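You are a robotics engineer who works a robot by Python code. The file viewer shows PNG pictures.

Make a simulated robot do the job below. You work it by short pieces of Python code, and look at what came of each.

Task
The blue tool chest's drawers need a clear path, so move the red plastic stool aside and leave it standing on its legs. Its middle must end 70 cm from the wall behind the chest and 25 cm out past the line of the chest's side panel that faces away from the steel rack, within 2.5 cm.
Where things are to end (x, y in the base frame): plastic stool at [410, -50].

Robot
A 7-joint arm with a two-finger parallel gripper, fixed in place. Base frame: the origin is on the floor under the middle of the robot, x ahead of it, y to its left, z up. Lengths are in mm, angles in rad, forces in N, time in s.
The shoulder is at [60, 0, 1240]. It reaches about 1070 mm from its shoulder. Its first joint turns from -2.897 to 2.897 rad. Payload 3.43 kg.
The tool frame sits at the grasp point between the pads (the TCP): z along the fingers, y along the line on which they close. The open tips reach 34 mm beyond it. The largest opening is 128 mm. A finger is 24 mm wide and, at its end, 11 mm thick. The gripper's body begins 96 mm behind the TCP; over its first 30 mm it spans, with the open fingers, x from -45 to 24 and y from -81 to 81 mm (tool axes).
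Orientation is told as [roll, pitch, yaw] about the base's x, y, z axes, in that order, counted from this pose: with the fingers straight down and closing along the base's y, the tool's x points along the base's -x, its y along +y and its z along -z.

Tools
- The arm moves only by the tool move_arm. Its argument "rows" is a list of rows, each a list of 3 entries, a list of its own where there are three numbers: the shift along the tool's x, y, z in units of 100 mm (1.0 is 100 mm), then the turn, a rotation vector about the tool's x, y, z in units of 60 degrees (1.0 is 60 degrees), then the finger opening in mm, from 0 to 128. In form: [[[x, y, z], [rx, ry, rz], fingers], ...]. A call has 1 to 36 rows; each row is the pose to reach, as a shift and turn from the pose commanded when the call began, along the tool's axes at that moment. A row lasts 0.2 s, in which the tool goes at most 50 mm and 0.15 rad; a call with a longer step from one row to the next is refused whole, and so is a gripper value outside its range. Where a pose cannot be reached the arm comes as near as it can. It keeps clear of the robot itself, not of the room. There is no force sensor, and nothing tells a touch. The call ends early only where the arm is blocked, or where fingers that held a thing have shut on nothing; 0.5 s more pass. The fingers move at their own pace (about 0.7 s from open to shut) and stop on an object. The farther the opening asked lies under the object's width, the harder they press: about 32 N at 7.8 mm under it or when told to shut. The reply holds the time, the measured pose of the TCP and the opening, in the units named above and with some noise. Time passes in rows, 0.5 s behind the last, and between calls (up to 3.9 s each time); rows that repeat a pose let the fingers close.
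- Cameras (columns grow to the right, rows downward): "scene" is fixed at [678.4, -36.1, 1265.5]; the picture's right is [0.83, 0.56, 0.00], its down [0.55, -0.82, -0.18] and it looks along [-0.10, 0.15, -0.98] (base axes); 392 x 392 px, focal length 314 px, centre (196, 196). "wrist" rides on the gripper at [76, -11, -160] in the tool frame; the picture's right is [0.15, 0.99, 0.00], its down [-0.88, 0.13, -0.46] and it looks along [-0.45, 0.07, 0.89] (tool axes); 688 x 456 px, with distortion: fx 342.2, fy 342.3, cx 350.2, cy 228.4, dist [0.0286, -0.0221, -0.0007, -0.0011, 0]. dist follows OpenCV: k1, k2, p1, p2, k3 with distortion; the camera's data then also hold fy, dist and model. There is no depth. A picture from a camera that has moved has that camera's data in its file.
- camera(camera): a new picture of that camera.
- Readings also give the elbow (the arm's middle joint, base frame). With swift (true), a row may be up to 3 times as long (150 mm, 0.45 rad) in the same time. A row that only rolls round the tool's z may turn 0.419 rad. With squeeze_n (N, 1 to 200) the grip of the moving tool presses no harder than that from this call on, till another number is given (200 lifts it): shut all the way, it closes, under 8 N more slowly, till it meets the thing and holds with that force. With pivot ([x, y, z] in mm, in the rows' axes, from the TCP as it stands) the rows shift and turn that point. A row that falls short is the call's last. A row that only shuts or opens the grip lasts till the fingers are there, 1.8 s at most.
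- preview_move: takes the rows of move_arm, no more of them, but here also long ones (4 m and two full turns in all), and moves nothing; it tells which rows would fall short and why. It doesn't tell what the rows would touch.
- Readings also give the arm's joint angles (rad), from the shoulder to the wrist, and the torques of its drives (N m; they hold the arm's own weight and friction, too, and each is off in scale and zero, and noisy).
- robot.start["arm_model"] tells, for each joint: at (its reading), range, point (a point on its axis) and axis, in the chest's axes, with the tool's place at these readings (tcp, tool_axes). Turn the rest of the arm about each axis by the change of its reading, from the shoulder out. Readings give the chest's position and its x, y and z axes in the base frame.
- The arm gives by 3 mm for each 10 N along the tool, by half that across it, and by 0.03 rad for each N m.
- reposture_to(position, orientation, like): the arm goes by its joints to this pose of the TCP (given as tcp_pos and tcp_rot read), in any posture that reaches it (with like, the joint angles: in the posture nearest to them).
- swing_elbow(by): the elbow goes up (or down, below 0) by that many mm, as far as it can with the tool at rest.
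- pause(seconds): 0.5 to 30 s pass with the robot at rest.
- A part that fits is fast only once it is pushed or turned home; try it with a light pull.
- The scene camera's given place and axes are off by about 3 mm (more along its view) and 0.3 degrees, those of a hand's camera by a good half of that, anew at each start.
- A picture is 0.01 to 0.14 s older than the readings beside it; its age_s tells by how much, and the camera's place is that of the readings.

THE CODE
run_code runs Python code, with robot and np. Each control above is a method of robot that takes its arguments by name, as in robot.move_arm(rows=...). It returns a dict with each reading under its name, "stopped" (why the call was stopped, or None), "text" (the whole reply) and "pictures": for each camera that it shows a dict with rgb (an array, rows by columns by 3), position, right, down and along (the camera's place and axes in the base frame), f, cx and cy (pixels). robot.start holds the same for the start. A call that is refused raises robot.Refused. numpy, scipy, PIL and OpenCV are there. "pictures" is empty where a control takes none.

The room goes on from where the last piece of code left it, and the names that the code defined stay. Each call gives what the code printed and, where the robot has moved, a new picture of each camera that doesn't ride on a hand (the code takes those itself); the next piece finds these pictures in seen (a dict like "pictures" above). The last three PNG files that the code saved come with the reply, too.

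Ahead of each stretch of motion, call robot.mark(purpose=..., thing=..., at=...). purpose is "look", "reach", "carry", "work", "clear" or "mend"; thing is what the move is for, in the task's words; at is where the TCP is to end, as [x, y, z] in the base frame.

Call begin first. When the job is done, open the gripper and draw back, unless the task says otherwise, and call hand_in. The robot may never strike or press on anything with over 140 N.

Request:
begin()

```text
The code runs in /workdir/runs/start0.
t: 0.0
tcp_pos: [450.9, 140.2, 396.3]
tcp_rot: [0.0, 0.001, -0.001]
opening: 127.9
joint angles: [-0.332, 0.051, -0.017, 1.196, 0.002, -1.246, 0.349]
joint torques: [1.32, 12.78, -0.18, 9.67, 0.03, 0.23, -0.21]
elbow: [121.0, 21.5, 809.6]
chest position: [60.7, -1.2, 1239.6]
chest axes: [[1.0, 0.0, 0.0001], [0.0, 1.0, 0.0], [-0.0001, 0.0, 1.0]]
at 0 s; pictures: scene
```

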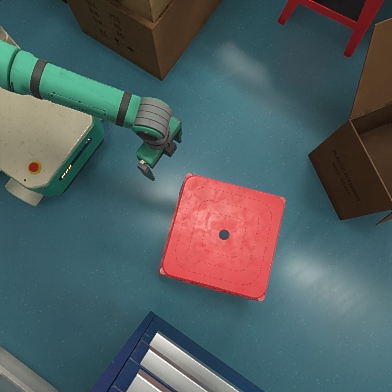

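```python
from PIL import Image
import cv2
print({k:v for k,v in robot.start.items() if k not in('pictures',)})
s=robot.camera(camera="scene"); w=robot.camera(camera="wrist")
S0=s['pictures']['scene']; W0=w['pictures']['wrist']
for p in (S0,W0): print({k:v for k,v in p.items() if k!='rgb'})
Image.fromarray(S0['rgb']).resize((1176,1176),Image.LANCZOS).save('s0.png')
Image.fromarray(W0['rgb']).resize((1376,912),Image.LANCZOS).save('w0.png')
```

```text
{'stopped': None, 'text': 't: 0.0\ntcp_pos: [450.9, 140.2, 396.3]\ntcp_rot: [0.0, 0.001, -0.001]\nopening: 127.9\njoint angles: [-0.332, 0.051, -0.017, 1.196, 0.002, -1.246, 0.349]\njoint torques: [1.32, 12.78, -0.18, 9.67, 0.03, 0.23, -0.21]\nelbow: [121.0, 21.5, 809.6]\nchest position: [60.7, -1.2, 1239.6]\nchest axes: [[1.0, 0.0, 0.0001], [0.0, 1.0, 0.0], [-0.0001, 0.0, 1.0]]', 't': 0.0, 'tcp_pos': [450.9, 140.2, 396.3], 'tcp_rot': [0.0, 0.001, -0.001], 'opening': 127.9, 'joint angles': [-0.332, 0.051, -0.017, 1.196, 0.002, -1.246, 0.349], 'joint torques': [1.32, 12.78, -0.18, 9.67, 0.03, 0.23, -0.21], 'elbow': [121.0, 21.5, 809.6], 'chest position': [60.7, -1.2, 1239.6], 'chest axes': [[1.0, 0.0, 0.0001], [0.0, 1.0, 0.0], [-0.0001, 0.0, 1.0]], 'arm_model': {'at': [-0.33091, 0.05044, -0.01763, 1.19607, 0.00087, -1.24651, 0.34819], 'range': [[-2.86234, 2.86234], [-1.46608, 2.16421], [-2.56563, 2.56563], [0.03491, 2.56563], [-2.86234, 2.86234], [-2.00713, 2.00713], [-3.00197, 3.00197]], 'point': [[0.1, 0.0, 100.2], [0.1, 0.0, 0.2], [6.3, 2.1, -130.1], [58.9, 20.9, -431.9], [156.6, 56.4, -509.6], [390.1, 141.2, -593.1], [390.1, 141.2, -663.1]], 'axis': [[-0.0001, 0.0, -1.0], [0.3249, -0.9457, 0.0], [0.0476, 0.0164, -0.9987], [0.3415, -0.9399, 0.0008], [0.8909, 0.3235, -0.3187], [0.3413, -0.94, 0.0], [-0.0001, 0.0, -1.0]], 'slides':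 [False, False, False, False, False, False, False], 'tcp': [390.1, 141.2, -844.1], 'tool_axes': [[-1.0, 0.0, 0.0001], [0.0, 1.0, 0.0], [-0.0001, 0.0, -1.0]]}}
{'position': array([ 678.4,  -36.1, 1265.5]), 'right': array([0.828 , 0.5607, 0.    ]), 'down': array([ 0.552 , -0.8152, -0.1754]), 'along': array([-0.0983,  0.1452, -0.9845]), 'f': 313.6, 'cx': 196.0, 'cy': 196.0, 'age_s': 0.078}
{'position': array([373.1, 130.9, 555. ]), 'right': array([-0.1456,  0.9893, -0.0016]), 'down': array([0.8804, 0.1302, 0.4561]), 'along': array([ 0.4515,  0.065 , -0.8899]), 'f': 342.2, 'cx': 350.2, 'cy': 228.4, 'fy': 342.3, 'dist': array([ 0.0286, -0.0221, -0.0007, -0.0011,  0.    ]), 'model': 'radial', 'age_s': 0.074}
at 0 s; pictures: s0.png, w0.png
```

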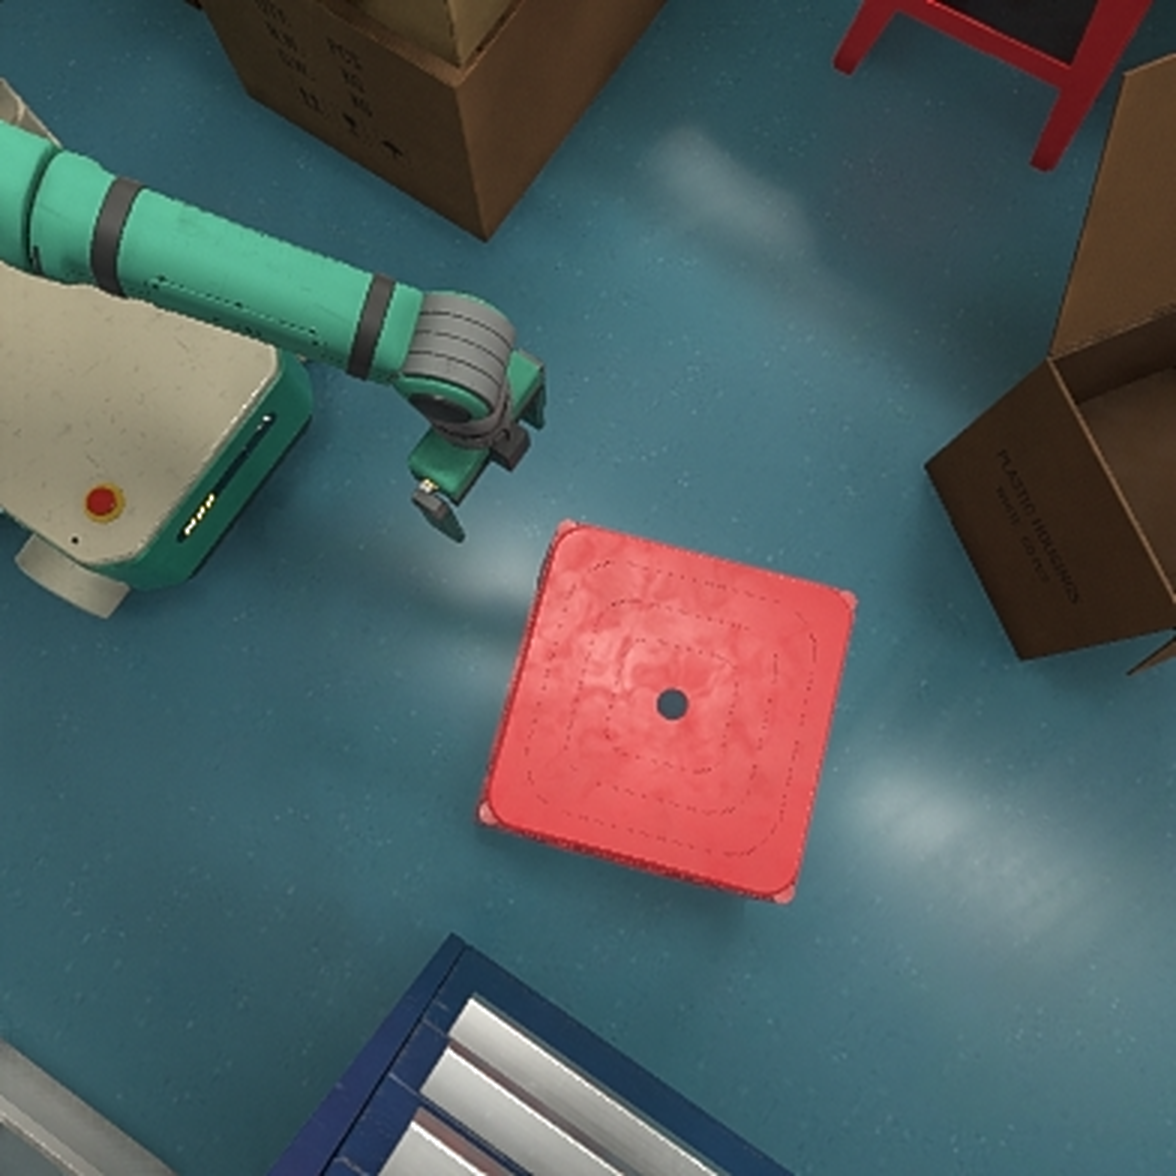

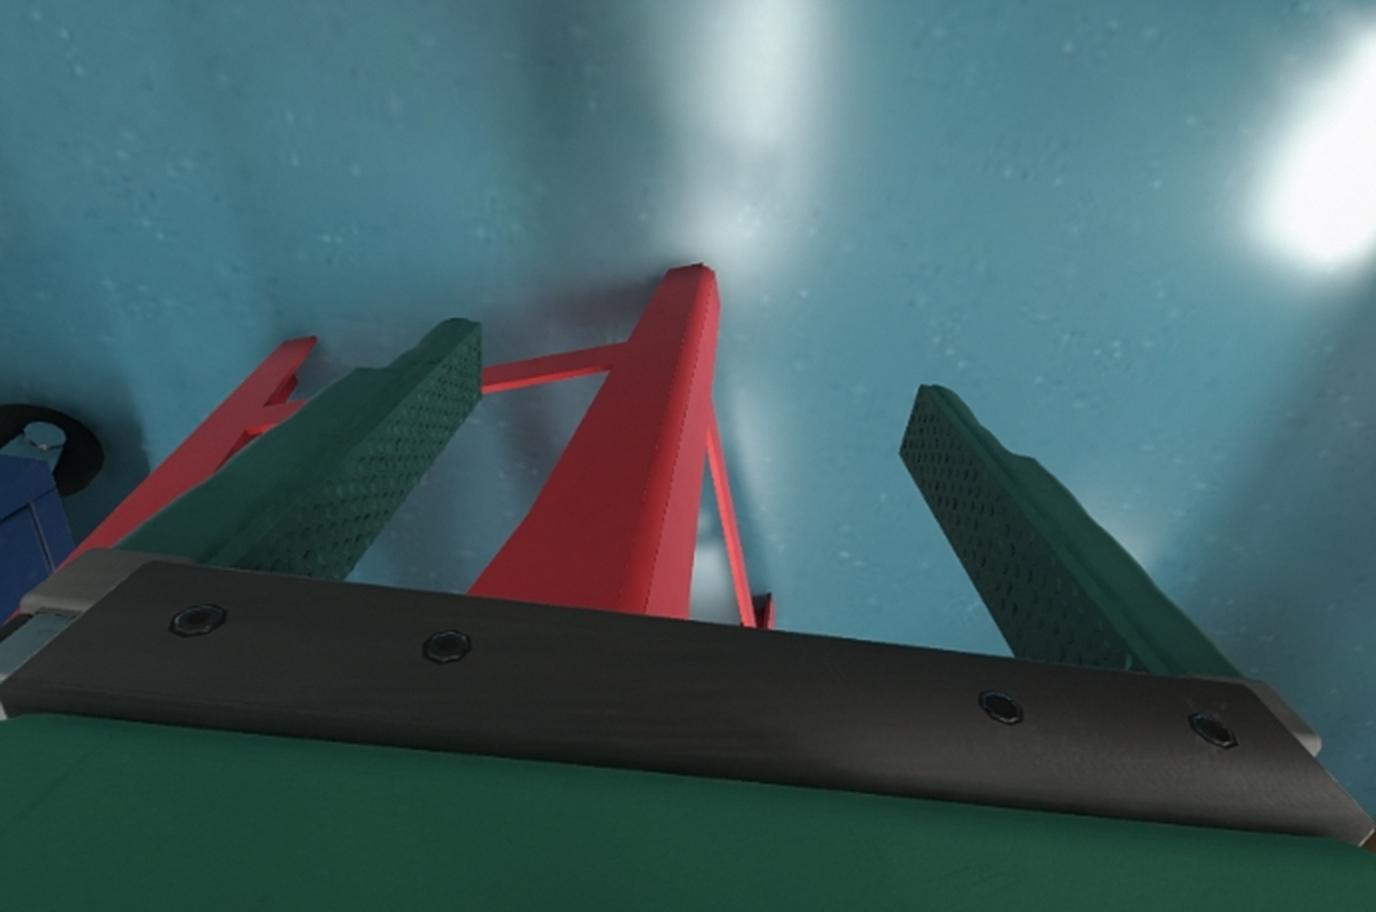

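```python
def ray(P,u,v):
    if 'dist' in P:
        K=np.array([[P['f'],0,P['cx']],[0,P['fy'],P['cy']],[0,0,1]])
        x,y=cv2.undistortPoints(np.array([[[u,v]]],float),K,np.array(P['dist']))[0,0]
    else: x,y=(u-P['cx'])/P['f'],(v-P['cy'])/P['f']
    d=P['right']*x+P['down']*y+P['along']; return d/np.linalg.norm(d)
def hit(P,u,v,z=0):
    d=ray(P,u,v); return P['position']+d*(z-P['position'][2])/d[2]
def proj(P,X):
    X=np.atleast_2d(X).astype(float)-P['position']
    C=np.stack([X@P['right'],X@P['down'],X@P['along']],1)
    if 'dist' in P:
        K=np.array([[P['f'],0,P['cx']],[0,P['fy'],P['cy']],[0,0,1]])
        return cv2.projectPoints(C,np.zeros(3),np.zeros(3),K,np.array(P['dist']))[0][:,0]
    return np.stack([C[:,0]/C[:,2]*P['f']+P['cx'],C[:,1]/C[:,2]*P['f']+P['cy']],1)
np.set_printoptions(precision=1,suppress=True)
for n,(u,v) in dict(f1=(702,264),f1b=(667,270),f1c=(716,272),f2=(317,337),f2b=(282,342),f3=(772,594)).items():
    print(n,hit(W0,u/2-.25,v/2-.25))
for z in (0,300,350,400,450,480):
    print(z,[hit(S0,u/3-.33,v/3-.33,z)[:2] for u,v in [(672,704),(562,519),(858,594),(791,904),(477,822)]])
for n,(u,v) in dict(chest=(453,933),box=(486,241),box2=(925,467),box2b=(1022,659),wall=(0,1042),wall2=(180,1176),base1=(190,580),base2=(312,415),wheel=(108,616)).items():
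    print(n,hit(S0,u/3,v/3),hit(S0,u/3,v/3,100))
acc=np.mean([robot.camera(camera="scene")['pictures']['scene']['rgb'].astype(float) for i in range(8)],0)
Sacc=acc
Image.fromarray(acc.astype(np.uint8)).crop((145,160,305,320)).resize((1280,1280),Image.BICUBIC).save('s0z.png')
Image.fromarray(W0['rgb']).crop((0,110,420,330)).resize((1680,880),Image.BICUBIC).save('w0z.png')
```

```text
f1 [483.9 147.3   0. ]
f1b [492.6 120.3   0. ]
f1c [488.5 159.2   0. ]
f2 [ 590.5 -159.9    0. ]
f2b [ 599.2 -189.     0. ]
f3 [798.2 265.5   0. ]
0 [array([731.5,  83.4]), array([465.9, 211.1]), array([860. , 350.7]), array([999., -45.]), array([ 604.4, -188.1])]
300 [array([718.9,  55.1]), array([516.3, 152.5]), array([816.9, 259. ]), array([923. , -42.9]), array([ 621.9, -152. ])]
350 [array([716.8,  50.4]), array([524.7, 142.7]), array([809.8, 243.7]), array([910.4, -42.6]), array([ 624.8, -146. ])]
400 [array([714.7,  45.7]), array([533.1, 133. ]), array([802.6, 228.4]), array([897.7, -42.2]), array([ 627.8, -140. ])]
450 [array([712.6,  40.9]), array([541.5, 123.2]), array([795.4, 213.1]), array([885. , -41.9]), array([ 630.7, -134. ])]
480 [array([711.4,  38.1]), array([546.5, 117.3]), array([791.1, 204. ]), array([877.4, -41.6]), array([ 632.4, -130.4])]
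chest [ 660.7 -318.7    0. ] [ 662.1 -296.4  100. ]
box [139.5 493.7   0. ] [182.1 451.8 100. ]
box2 [845.9 557.1   0. ] [832.6 510.2 100. ]
box2b [1091.   398.1    0. ] [1058.4  363.8  100. ]
wall [ 264.8 -744.7    0. ] [ 297.5 -688.7  100. ]
wall2 [ 548.4 -738.7    0. ] [ 558.7 -683.2  100. ]
base1 [  94.9 -145.6    0. ] [ 141. -137.  100.]
base2 [ 90.1 137.5   0. ] [136.5 123.8 100. ]
wheel [  33.6 -247.2    0. ] [  84.5 -230.6  100. ]
at 0 s; pictures: s0z.png, w0z.png
```

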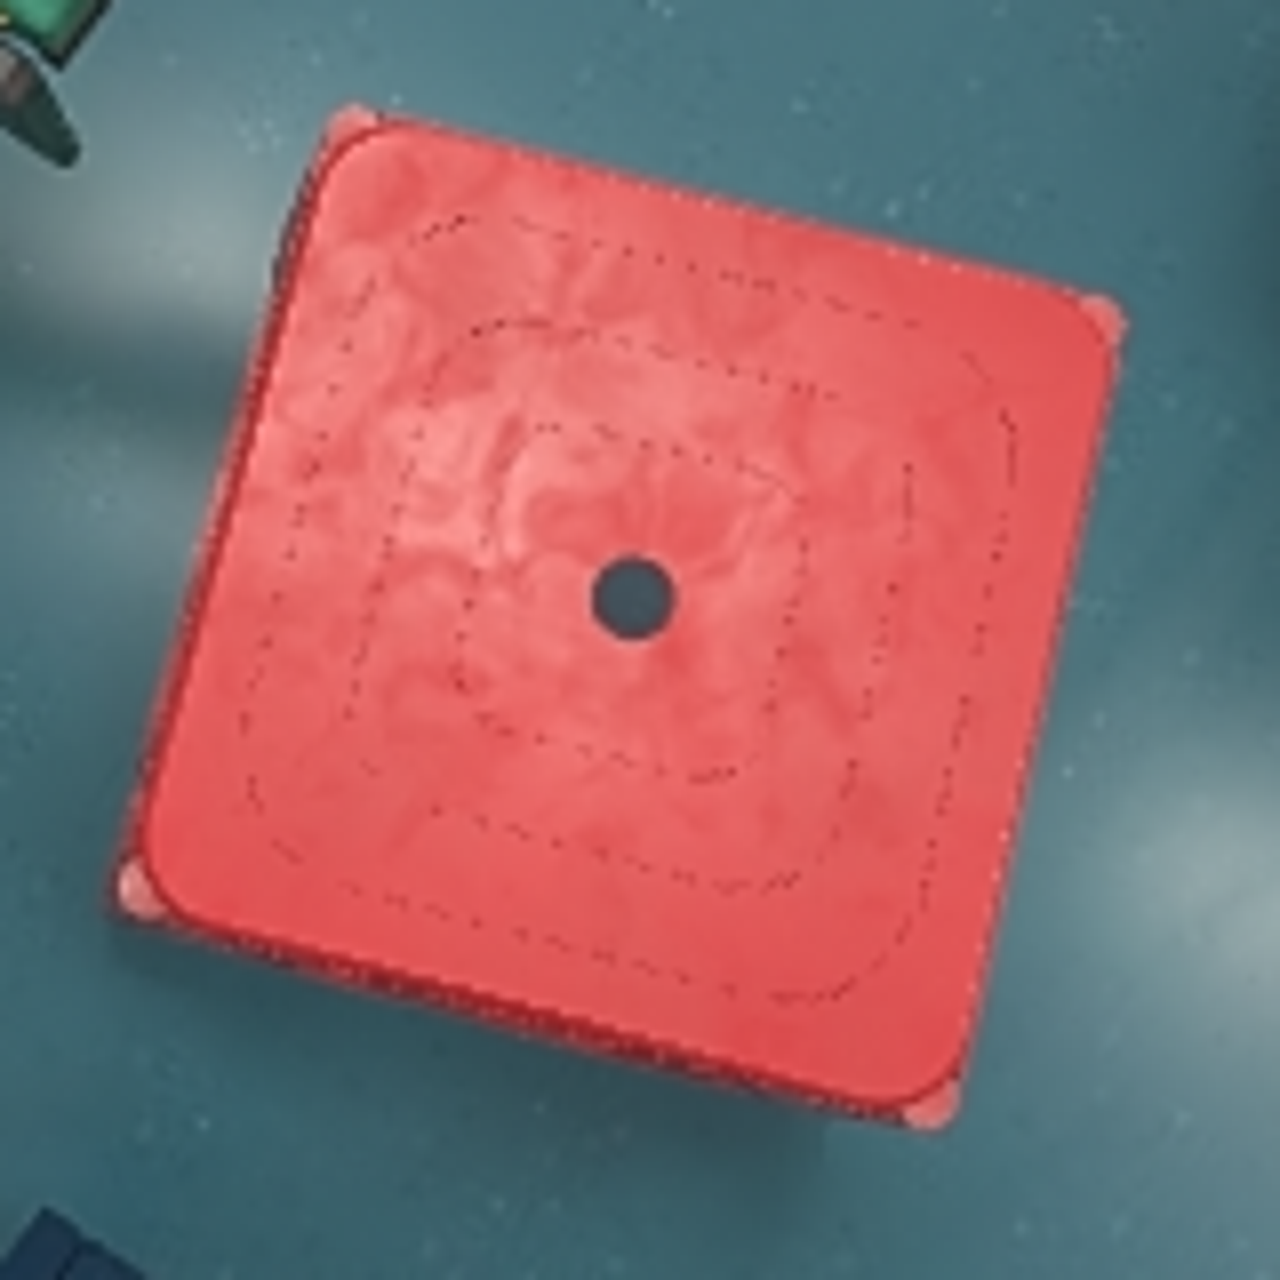

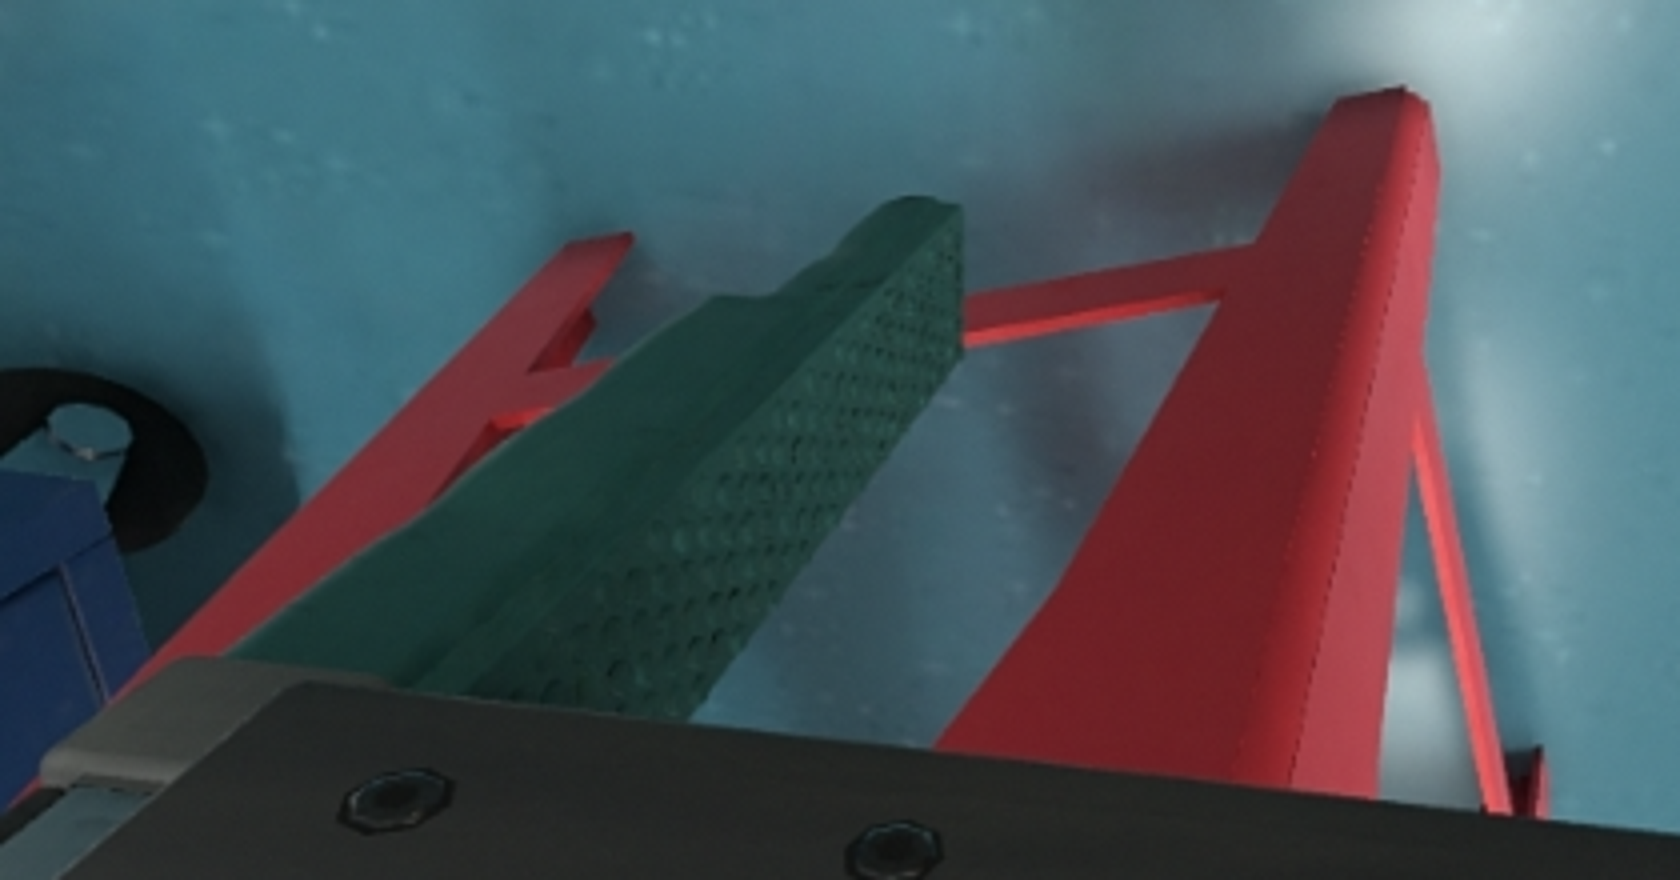

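```python
from scipy import ndimage as ndi
from scipy.optimize import least_squares
Wacc=np.mean([robot.camera(camera="wrist")['pictures']['wrist']['rgb'].astype(float) for i in range(6)],0)
def samp(I,pts): return ndi.map_coordinates(I,[pts[:,1],pts[:,0]],order=1)
R=Sacc[...,0]
# hole
sub=R[225:245,214:234]; bg=np.median(np.r_[sub[0],sub[-1],sub[:,0],sub[:,-1]]); fg=sub.min()
a=np.clip((bg-sub)/(bg-np.median(sub[8:12,8:12])),0,1); a[a<0.12]=0
yy,xx=np.mgrid[225:245,214:234]
hu,hv=(a*xx).sum()/a.sum(),(a*yy).sum()/a.sum(); print('hole',hu,hv,2*np.sqrt(a.sum()/np.pi))
H=450
c=hit(S0,hu,hv,H); print(c,(c-S0['position'])@S0['along']/S0['f'])
yaw=np.radians(19.3)
for k in range(4):
    n=np.array([np.cos(yaw+k*np.pi/2),np.sin(yaw+k*np.pi/2),0]); t=np.array([-n[1],n[0],0])
    rs=np.arange(120,152,2.)
    for lo,hi in((-90,-30),(30,90)):
        prof=np.mean([samp(R,proj(S0,c+np.outer(rs,n)+s_*t)) for s_ in np.arange(lo,hi,1.)],0)
        print(k,lo,prof.astype(int))
print(rs)
Image.fromarray(Sacc.astype(np.uint8)).crop((0,60,200,220)).resize((1400,1120),Image.BICUBIC).save('a.png')
Image.fromarray(np.clip(Wacc*1.6,0,255).astype(np.uint8)).crop((400,160,688,380)).resize((1440,1100),Image.BICUBIC).save('b.png')
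```

```text
hole 223.66922406439795 234.32501946014986 10.097732296119068
[712.6  41.  450. ] 2.585088015579054
0 -90 [225 225 225 225 225 223 214 179 147 115  97  92  91  92  93  94]
0 30 [226 225 225 225 226 223 203 169 134  99  81  75  73  73  72  72]
1 -90 [226 225 225 224 224 221 215 190 147 108  86  77  75  75  75  75]
1 30 [233 233 232 232 231 229 216 186 151 117  97  89  86  85  84  84]
2 -90 [236 236 235 234 235 239 216 172 155 146 135 132 124 117 116 116]
2 30 [226 226 227 228 230 231 208 174 159 146 126 103  86  79  77  76]
3 -90 [225 225 225 225 226 225 196 161 141 119  97  74  56  49  48  48]
3 30 [220 220 220 220 221 220 192 158 131 104  84  67  55  51  50  50]
[120. 122. 124. 126. 128. 130. 132. 134. 136. 138. 140. 142. 144. 146.
 148. 150.]
at 0 s; pictures: a.png, b.png
```

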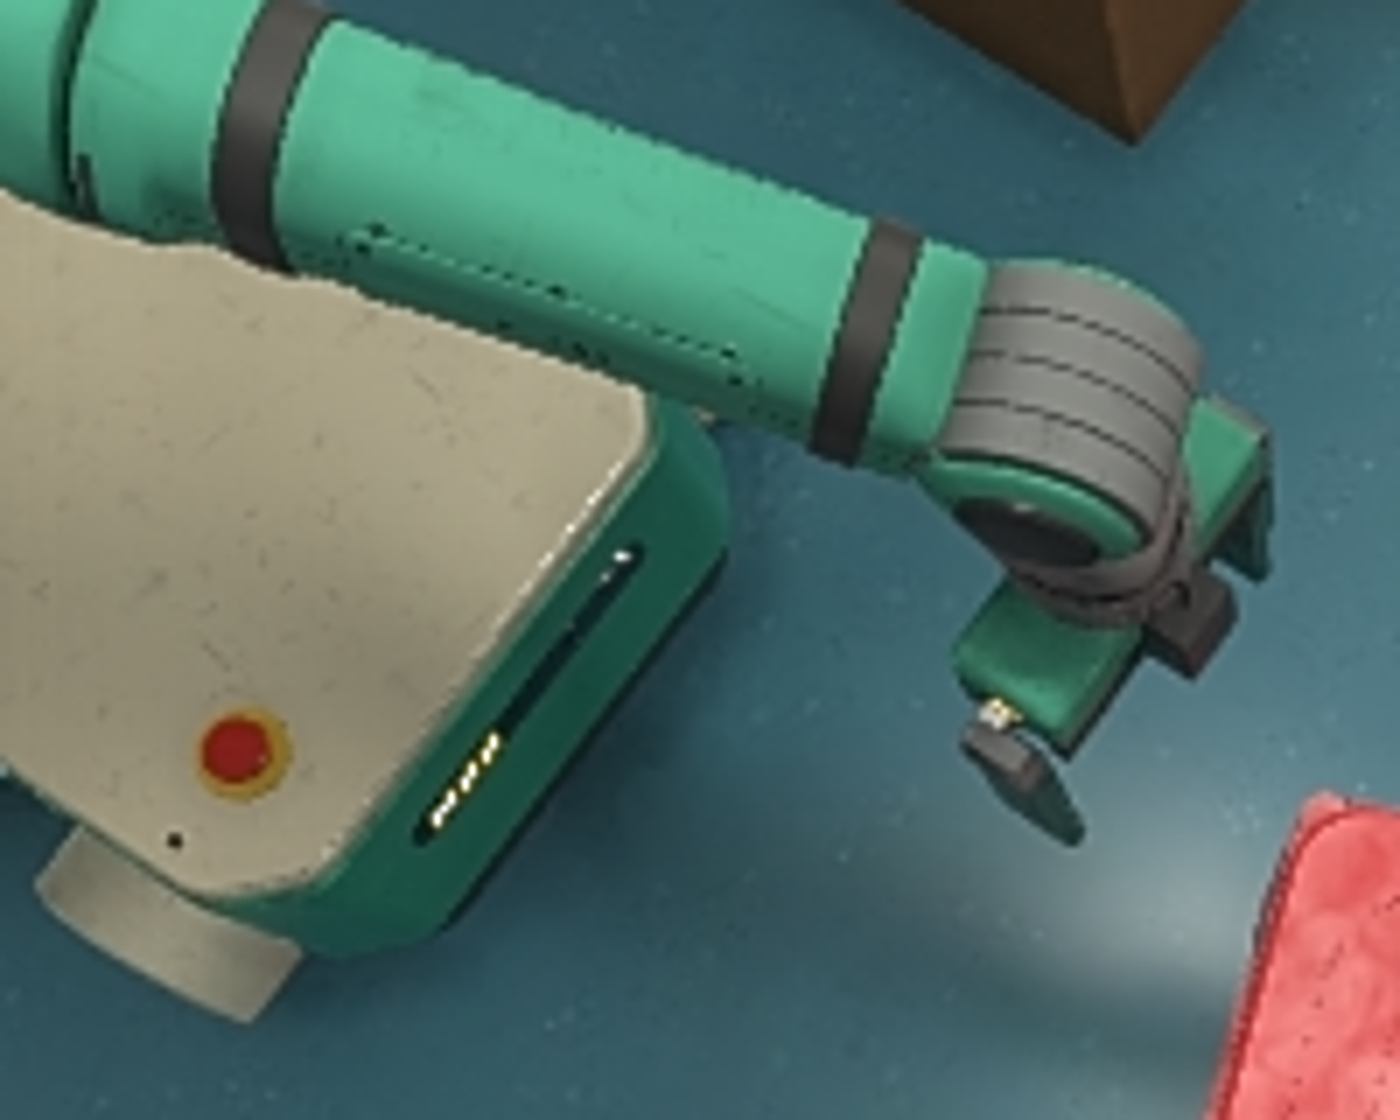

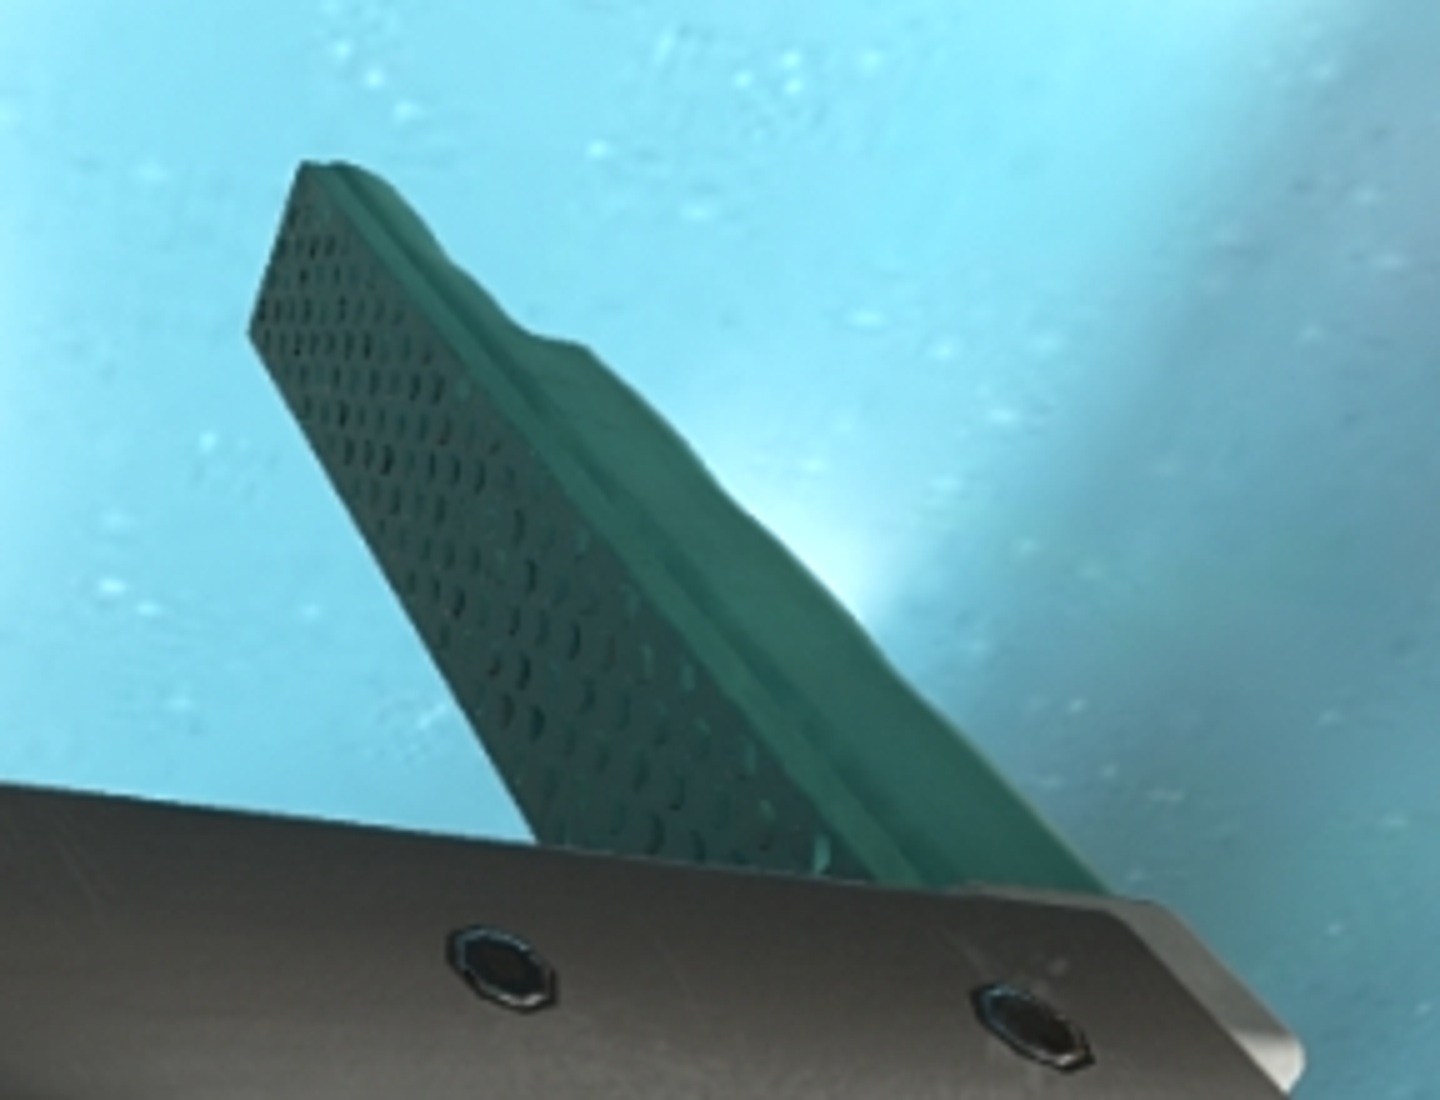

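```python
from scipy.spatial.transform import Rotation as Rot, Slerp
for z in (150,200,250,300): print(z,hit(S0,92.4,119.6,z),hit(S0,46.7,183.2,z))
for z in (20,40,60): print(z,hit(S0,727/7-.4,60+555/7-.4,z),hit(S0,450/7-.4,60+925/7-.4,z))
R0=np.diag([-1.,1,-1]); cmdP=np.array([450.9,140.1,396.]); cmdR=R0.copy()
ez=np.array([0,0,1.])
def ori(yawdeg,adeg,s=1):
    y_,a=np.radians([yawdeg,adeg]); n=np.array([np.cos(y_),np.sin(y_),0])
    z=np.cos(a)*n-np.sin(a)*ez; y=s*(np.sin(a)*n+np.cos(a)*ez)
    return np.stack([np.cross(y,z),y,z],1)
def torows(poses):
    return [[(cmdR.T@(np.array(p)-cmdP)/100).tolist(),(Rot.from_matrix(cmdR.T@Rm).as_rotvec()/np.radians(60)).tolist(),float(g)] for p,Rm,g in poses]
n_in=np.array([np.cos(yaw),np.sin(yaw),0]); t_l=np.array([-n_in[1],n_in[0],0])
for s_ in (1,-1):
  for a in (15,20,25,32):
    Rg=ori(19.3,a,s_); g=c-158*n_in+ez*(-20); pre=g-80*Rg[:,2]; d=np.array([410-c[0],-50-c[1],0])
    r=robot.preview_move(rows=torows([(pre,Rg,110),(g,Rg,110),(g+d/2+ez*10,Rg,110),(g+d,Rg,110),(g+d-60*Rg[:,2],Rg,110),(g+d-60*Rg[:,2]+ez*120,Rg,110)]))
    print(s_,a,r['text'])
```

```text
150 [ 78.7 151.7 150. ] [  90.6 -137.1  150. ]
200 [105.6 143.3 200. ] [ 116.9 -132.5  200. ]
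250 [132.4 134.9 250. ] [ 143.3 -128.   250. ]
300 [159.3 126.5 300. ] [ 169.6 -123.5  300. ]
20 [ 98.9 131.5  20. ] [ 101.9 -137.5   20. ]
40 [108.2 128.8  40. ] [ 111.1 -135.9   40. ]
60 [117.5 126.2  60. ] [ 120.4 -134.2   60. ]
1 15 every row is in reach
1 20 every row is in reach
1 25 every row is in reach
1 32 every row is in reach
-1 15 every row is in reach
-1 20 every row is in reach
-1 25 every row is in reach
-1 32 every row is in reach
at 0 s; pictures: scene
```

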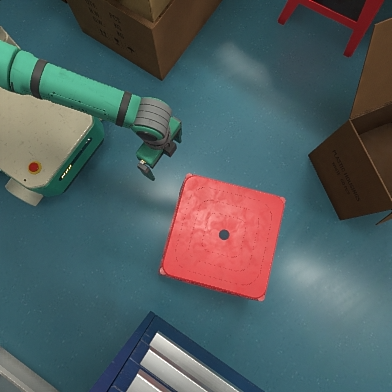

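```python
for a in (4,8,10,12):
    Rg=ori(19.3,a,1); g=c-150*n_in+ez*(-20); pre=g-80*Rg[:,2]; d=np.array([410-c[0],-50-c[1],0])
    r=robot.preview_move(rows=torows([(pre,Rg,110),(g,Rg,110),(g+d/2+ez*10,Rg,110),(g+d,Rg,110),(g+d-60*Rg[:,2],Rg,110),(g+d-60*Rg[:,2]+ez*120,Rg,110)]))
    print(a,r['text'])
def ease(n):
    v=np.minimum(np.minimum(np.arange(1,n+1),np.arange(n,0,-1)),2.5); return np.cumsum(v)/v.sum()
Rpre=ori(19.3,16); Ppre=c-235*n_in+ez*8
P0=cmdP.copy(); ctrl=(P0+Ppre)/2-50*n_in+ez*15
sl=Slerp([0,1],Rot.from_matrix([cmdR,Rpre]))
print(Ppre,np.linalg.norm(Rot.from_matrix(cmdR.T@Rpre).as_rotvec()))
path1=[((1-s)**2*P0+2*s*(1-s)*ctrl+s*s*Ppre,sl(min(s,1)).as_matrix(),128) for s in ease(14)]
pts=np.array([[x,y,z] for x in(-12,12) for y in(-76,76) for z in(34,)]+[[x,y,z] for x in(-12,12) for y in(-90,90) for z in(-20,-90)]+[[x,y,z] for x in(-45,24) for y in(-81,81) for z in(-96,-126)]+[[-70,0,-160],[100,-11,-160]])
for p,Rm,g in path1:
    X=p+pts@Rm.T; gap=-( (X-c)@n_in)-(136+0.115*np.clip(450-X[:,2],0,None))
    print(p,round(gap.min()))
print(robot.preview_move(rows=torows(path1))['text'])
```

```text
4 would fall short: row 2, 3 (row 2: the arm is stretched; short by 51.0 mm and 0.0 rad; another posture of the arm reaches the last pose)
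8 every row is in reach
10 every row is in reach
12 every row is in reach
[490.8 -36.7 458. ] 1.7227535281411603
[449.2 133.4 398.9] 14
[446.5 120.1 404.6] 25
[444.2 103.9 411.4] 37
[443.1  88.1 417.7] 38
[443.3  72.8 423.7] 40
[444.7  57.9 429.3] 42
[447.3  43.4 434.5] 43
[451.1  29.4 439.3] 43
[456.2  15.8 443.7] 43
[462.5   2.6 447.7] 44
[470.  -10.2 451.4] 44
[478.7 -22.5 454.6] 45
[486.6 -32.  456.9] 45
[490.8 -36.7 458. ] 45
every row is in reach
at 0 s; pictures: scene
```

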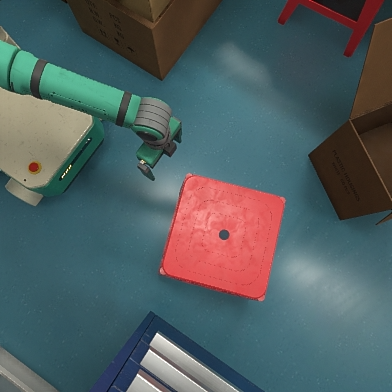

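```python
def go(poses,**kw):
    global cmdP,cmdR
    r=robot.move_arm(rows=torows(poses),**kw)
    cmdP=np.array(poses[-1][0],float); cmdR=np.array(poses[-1][1]); print(r['text'],'| stopped:',r['stopped']); return r
Rpre=ori(19.3,12); Ppre=c-232*n_in+ez*0
ctrl=(P0+Ppre)/2-50*n_in+ez*15
sl=Slerp([0,1],Rot.from_matrix([cmdR,Rpre]))
path1=[((1-s)**2*P0+2*s*(1-s)*ctrl+s*s*Ppre,sl(min(s,1)).as_matrix(),128) for s in ease(14)]
pv=robot.preview_move(rows=torows(path1))['text']; print(pv)
if 'every row' in pv:
    robot.mark(purpose="reach",thing="red plastic stool",at=Ppre.tolist())
    r1=go(path1)
    W1=robot.camera(camera="wrist")['pictures']['wrist']
    Image.fromarray(W1['rgb']).resize((1376,912),Image.LANCZOS).save('w1.png')
```

```text
every row is in reach
t: 3.3
tcp_pos: [494.2, -32.7, 450.3]
tcp_rot: [1.363, -0.003, -1.233]
opening: 127.9
joint angles: [0.162, -0.126, 0.257, 0.906, 2.075, -0.88, -0.869]
joint torques: [1.61, 4.79, -0.29, 7.91, 0.71, -0.64, -0.21]
elbow: [42.6, -10.2, 801.9]
joints allow a turn about the tool's z of: [3.84, -2.094]
chest position: [60.6, -1.2, 1239.7]
chest axes: [[1.0, 0.0, 0.0001], [0.0, 1.0, 0.0], [-0.0001, 0.0, 1.0]] | stopped: None
at 3 s; pictures: scene, w1.png
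```

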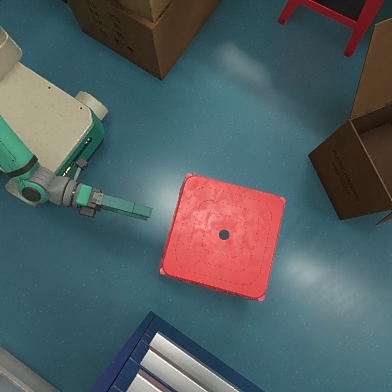

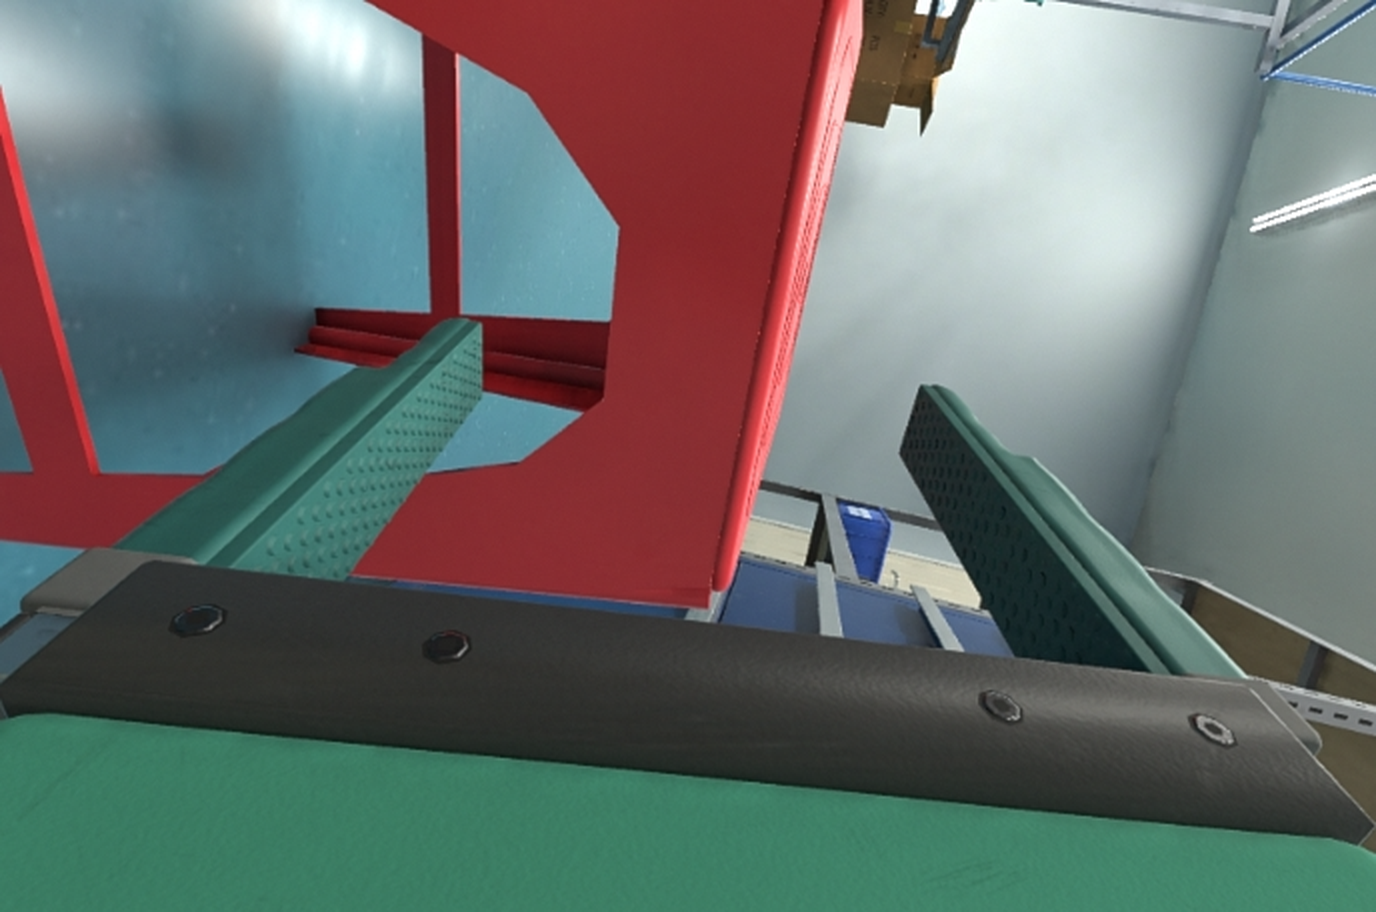

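```python
def st(X): return np.array([(X-c)@n_in,(X-c)@t_l,X[2]])
print('cam',st(W1['position']))
for n,(u,v) in dict(f1=(702,264),f1b=(667,270),f2=(317,337),f2b=(282,342),f3=(772,594)).items(): print(n,st(hit(W0,u/2-.25,v/2-.25)))
print('far foot',st(hit(W1,317/2,309/2)),st(hit(W1,295/2,350/2)))
def face(P,u,v,top=137,bot=181,Ht=445):
    k=(bot-top)/Ht; nrm=n_in-k*ez; p0=c*[1,1,0]-bot*n_in
    d=ray(P,u/2-.25,v/2-.25); return st(P['position']+d*((p0-P['position'])@nrm)/(d@nrm))
for top in (130,137):
  print(top)
  for n,uv in dict(a1=(620,227),a2=(604,399),a0=(527,92),a3=(522,461),s1=(825,0),s2=(712,590),s3=(770,270),t1=(795,270),brace1=(92,474),brace2=(33,471),cor=(711,606)).items(): print(n,face(W1,*uv,top=top))
  print('W0 brace',face(W0,612,364,top=top),face(W0,628,342,top=top),'kink',face(W0,530,512,top=top))
# far top edge
for u,v in ((846,120),(812,270),(775,430)):
    d=ray(W1,u/2-.25,v/2-.25); o=st(W1['position']); dd=np.array([d@n_in,d@t_l,d[2]])
    s_=min((128-o[0])/dd[0],(-128-o[1])/dd[1] if dd[1]<0 else 1e9); print(o+s_*dd)
Image.fromarray(W1['rgb']).crop((280,0,460,320)).resize((720,1280),Image.BICUBIC).rotate(90,expand=True).save('a.png')
```

```text
cam [-389.9   79.5  472.6]
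f1 [-180.7  175.9    0. ]
f1b [-181.4  147.6    0. ]
f2 [-181.7 -149.2    0. ]
f2b [-183.1 -179.5    0. ]
f3 [155.  183.6   0. ]
far foot [ 187.3 -151.6    0. ] [ 152.9 -183.4    0. ]
130
a1 [-135.8   35.7  394.3]
a2 [-135.8  -33.4  394.2]
a0 [-139.9   74.4  358.4]
a3 [-139.6  -69.5  360.8]
s1 [-129.2  114.2  452.2]
s2 [-129.1 -120.1  453.2]
s3 [-129.3   29.8  451.3]
t1 [-128.2   31.3  460.4]
brace1 [-163.  -117.6  157.1]
brace2 [-166.5 -122.2  126.8]
cor [-129.  -129.5  454.2]
W0 brace [-163.1  116.4  155.8] [-166.5  124.5  126.9] kink [-147.2   91.6  294.6]
137
a1 [-141.8   36.8  396.2]
a2 [-141.8  -30.7  396. ]
a0 [-145.3   74.5  360.9]
a3 [-145.1  -66.2  363.3]
s1 [-136.2  113.3  452.8]
s2 [-136.1 -114.7  453.7]
s3 [-136.3   31.1  451.9]
t1 [-135.4   32.6  460.7]
brace1 [-165.2 -115.8  160.1]
brace2 [-168.2 -120.7  129.4]
cor [-136.  -123.8  454.7]
W0 brace [-165.   117.6  161.6] [-167.9  125.3  132. ] kink [-151.2   94.5  301.8]
[128.   85.2 461.1]
[128.  -13.6 460.6]
[  91.1 -128.   460.3]
at 3 s; pictures: a.png
```

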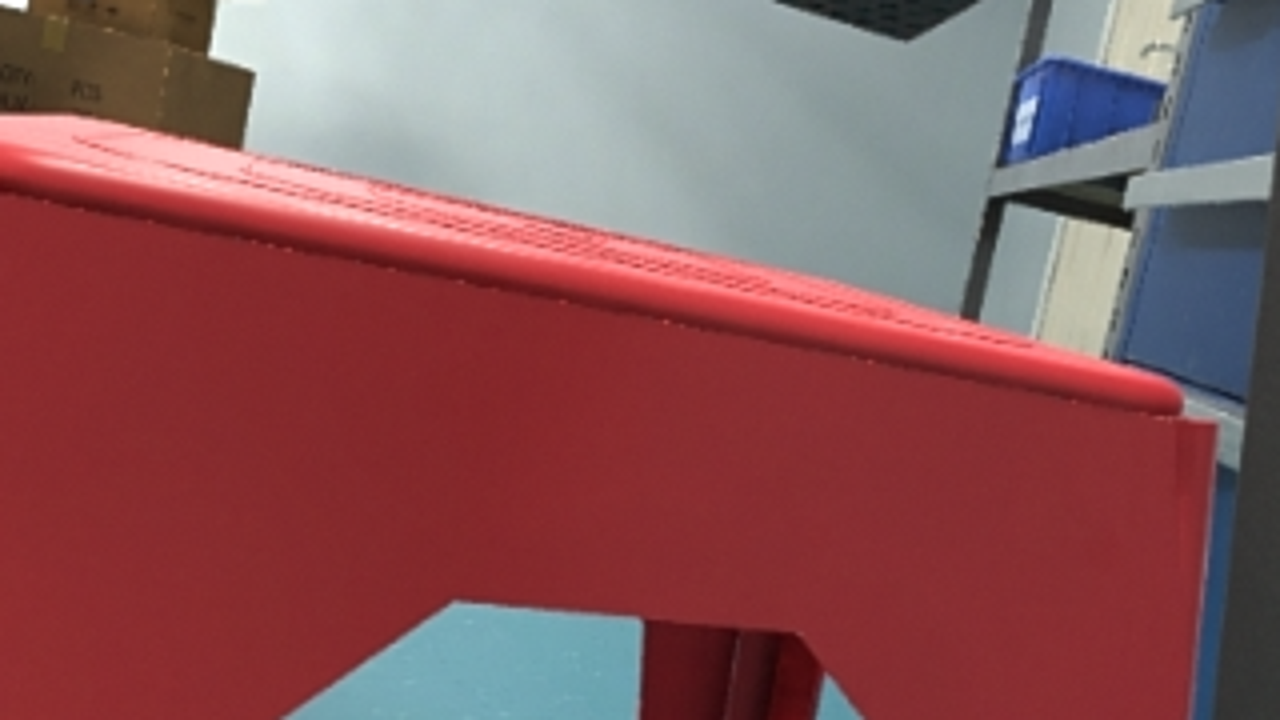

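```python
c=hit(S0,hu,hv,460); print(c)
Rg=ori(19.3,11); G=c-147*n_in+1*t_l; G[2]=432
Pa=cmdP.copy(); sl=Slerp([0,1],Rot.from_matrix([cmdR,Rg]))
path2=[(Pa+(G-Pa)*s,sl(min(s,1)).as_matrix(),128-28*s) for s in ease(6)]+[(G,Rg,0)]
pv=robot.preview_move(rows=torows(path2))['text']; print(pv)
if 'every row' in pv:
    robot.mark(purpose="reach",thing="red plastic stool",at=G.tolist())
    r2=go(path2)
    W2=robot.camera(camera="wrist")['pictures']['wrist']; S2=robot.camera(camera="scene")['pictures']['scene']
    Image.fromarray(W2['rgb']).resize((1376,912),Image.LANCZOS).save('w2.png')
    Image.fromarray(S2['rgb']).resize((1176,1176),Image.LANCZOS).save('s2.png')
print(G)
```

```text
[712.2  40.  460. ]
every row is in reach
t: 5.9
tcp_pos: [572.7, -8.2, 431.9]
tcp_rot: [1.384, -0.003, -1.239]
opening: 69.4
joint angles: [0.157, 0.14, 0.236, 0.489, 2.206, -0.93, -1.096]
joint torques: [1.47, 13.36, 0.55, 5.89, 1.05, -1.63, -0.54]
elbow: [156.1, -25.3, 815.6]
joints allow a turn about the tool's z of: [4.014, -1.92]
chest position: [60.7, -1.2, 1239.6]
chest axes: [[1.0, 0.0, 0.0001], [0.0, 1.0, 0.0], [-0.0001, 0.0, 1.0]] | stopped: None
[573.1  -7.6 432. ]
at 6 s; pictures: scene, w2.png, s2.png
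```

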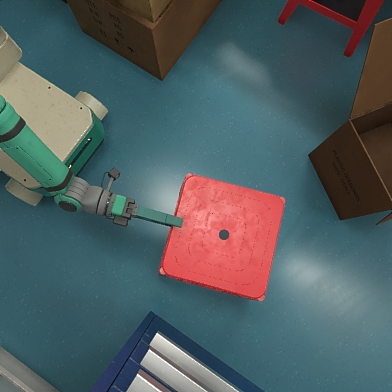

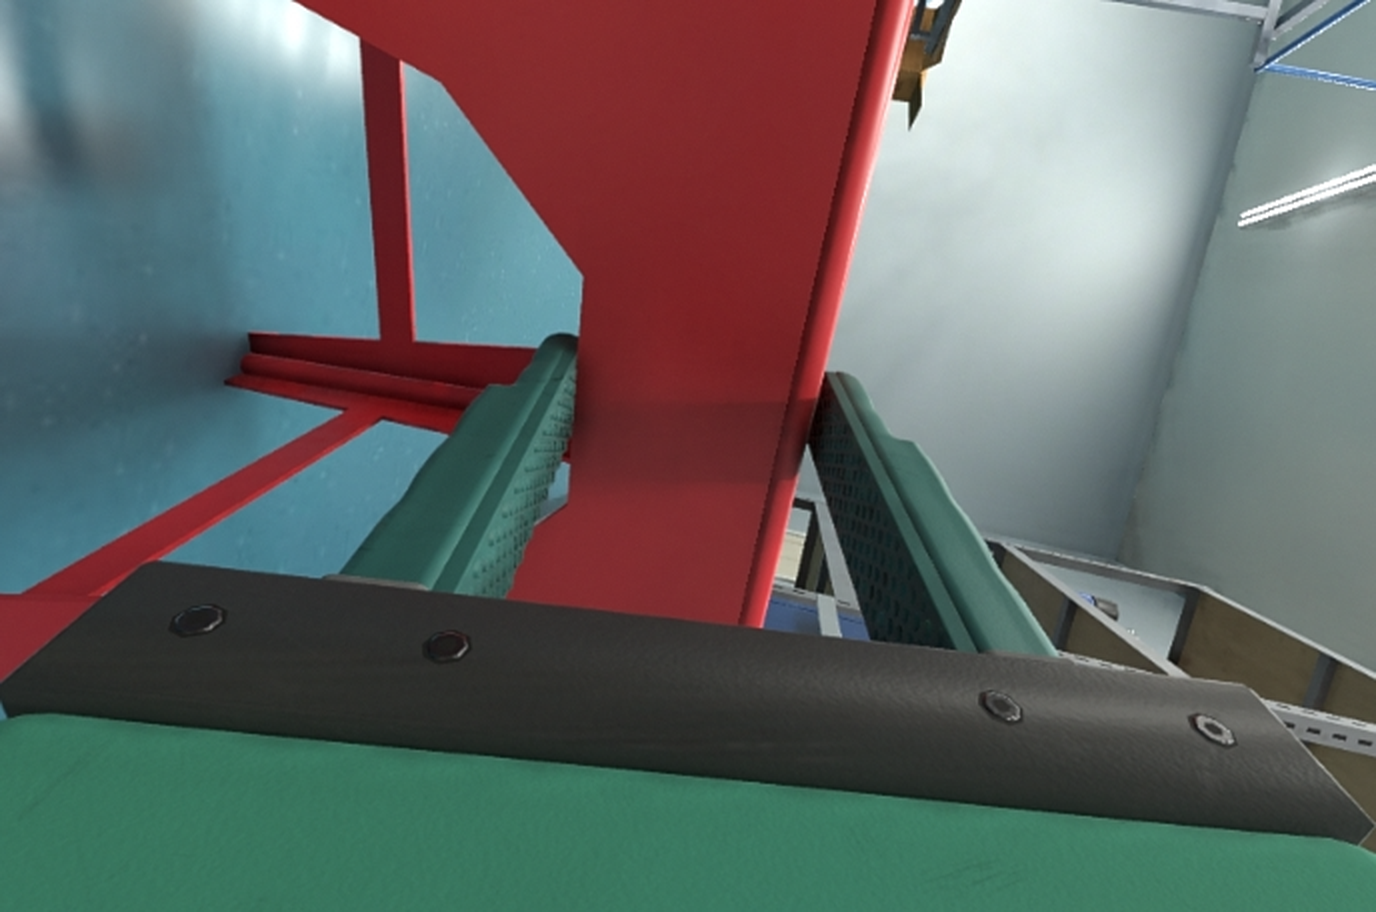

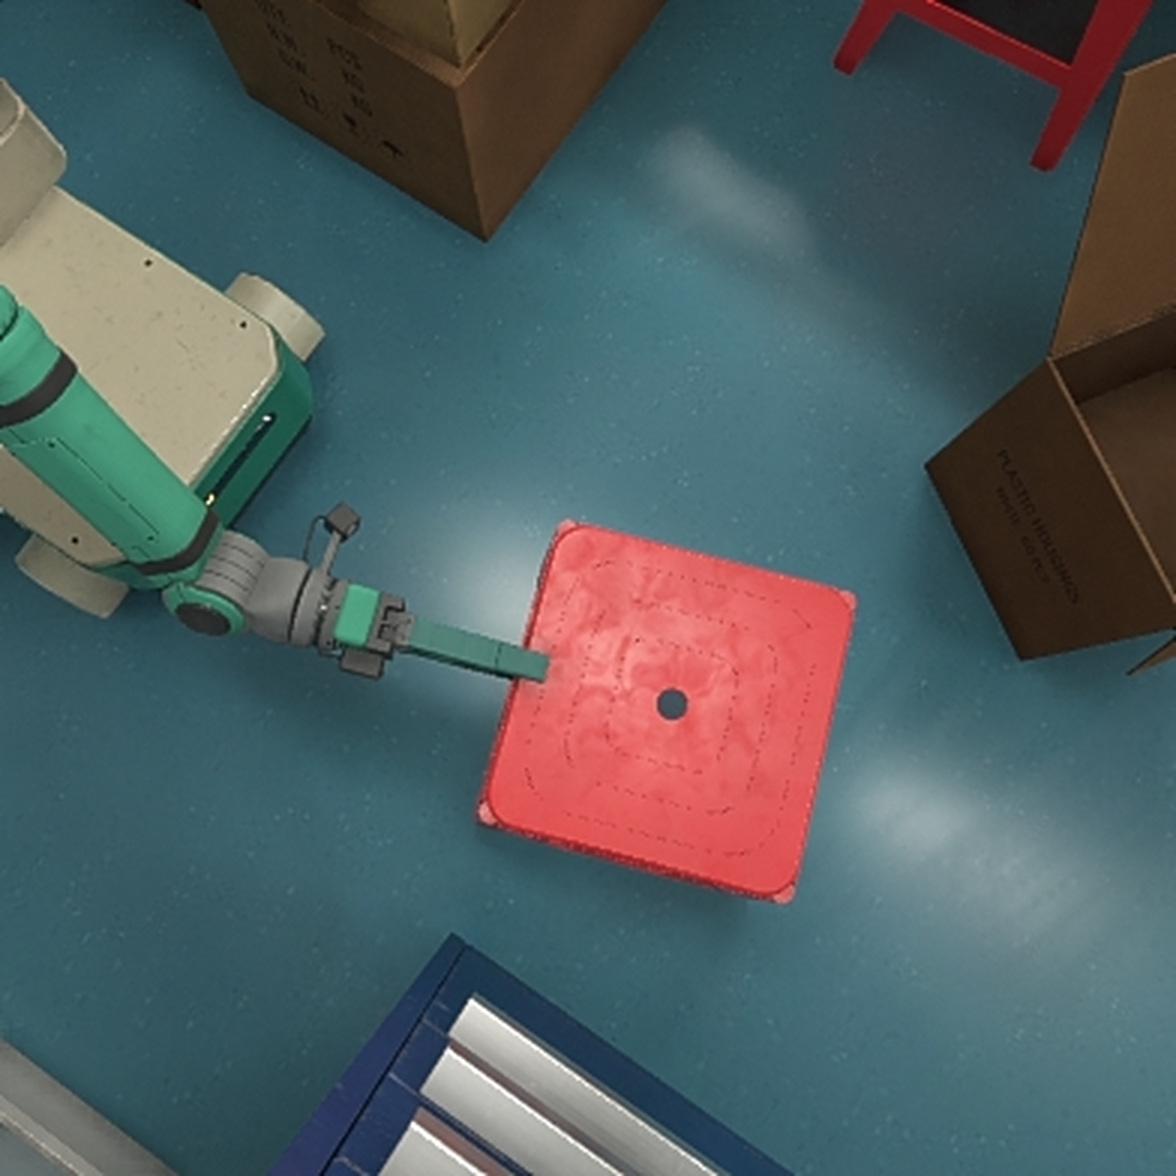

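```python
dvec=np.array([410-c[0],-50-c[1],0]); dh=dvec/np.linalg.norm(dvec)
L=G+dh*40+ez*42
path3=[(G+dh*40*s*s+ez*42*s,ori(19.3,11-4*s),0) for s in ease(6)]
pv=robot.preview_move(rows=torows(path3))['text']; print(pv)
def pics(tag):
    W=robot.camera(camera="wrist")['pictures']['wrist']; S=robot.camera(camera="scene")['pictures']['scene']
    Image.fromarray(W['rgb']).resize((1376,912),Image.LANCZOS).save(f'w{tag}.png')
    Image.fromarray(S['rgb']).resize((1176,1176),Image.LANCZOS).save(f's{tag}.png'); return W,S
if 'every row' in pv:
    robot.mark(purpose="carry",thing="red plastic stool",at=L.tolist())
    r3=go(path3); W3,S3=pics(3)
print(L)
```

```text
every row is in reach
t: 7.9
tcp_pos: [531.5, -18.7, 471.8]
tcp_rot: [1.439, 0.0, -1.233]
opening: 64.6
joint angles: [0.133, -0.07, 0.225, 0.864, 2.18, -0.89, -0.927]
joint torques: [1.31, 11.93, -0.23, 11.78, 2.09, -3.11, -0.34]
elbow: [67.2, -10.2, 806.4]
joints allow a turn about the tool's z of: [3.84, -2.094]
chest position: [60.8, -1.2, 1239.6]
chest axes: [[1.0, 0.0, 0.0], [0.0, 1.0, 0.0], [0.0, 0.0, 1.0]] | stopped: None
[534.8 -19.1 474. ]
at 8 s; pictures: scene, w3.png, s3.png
```

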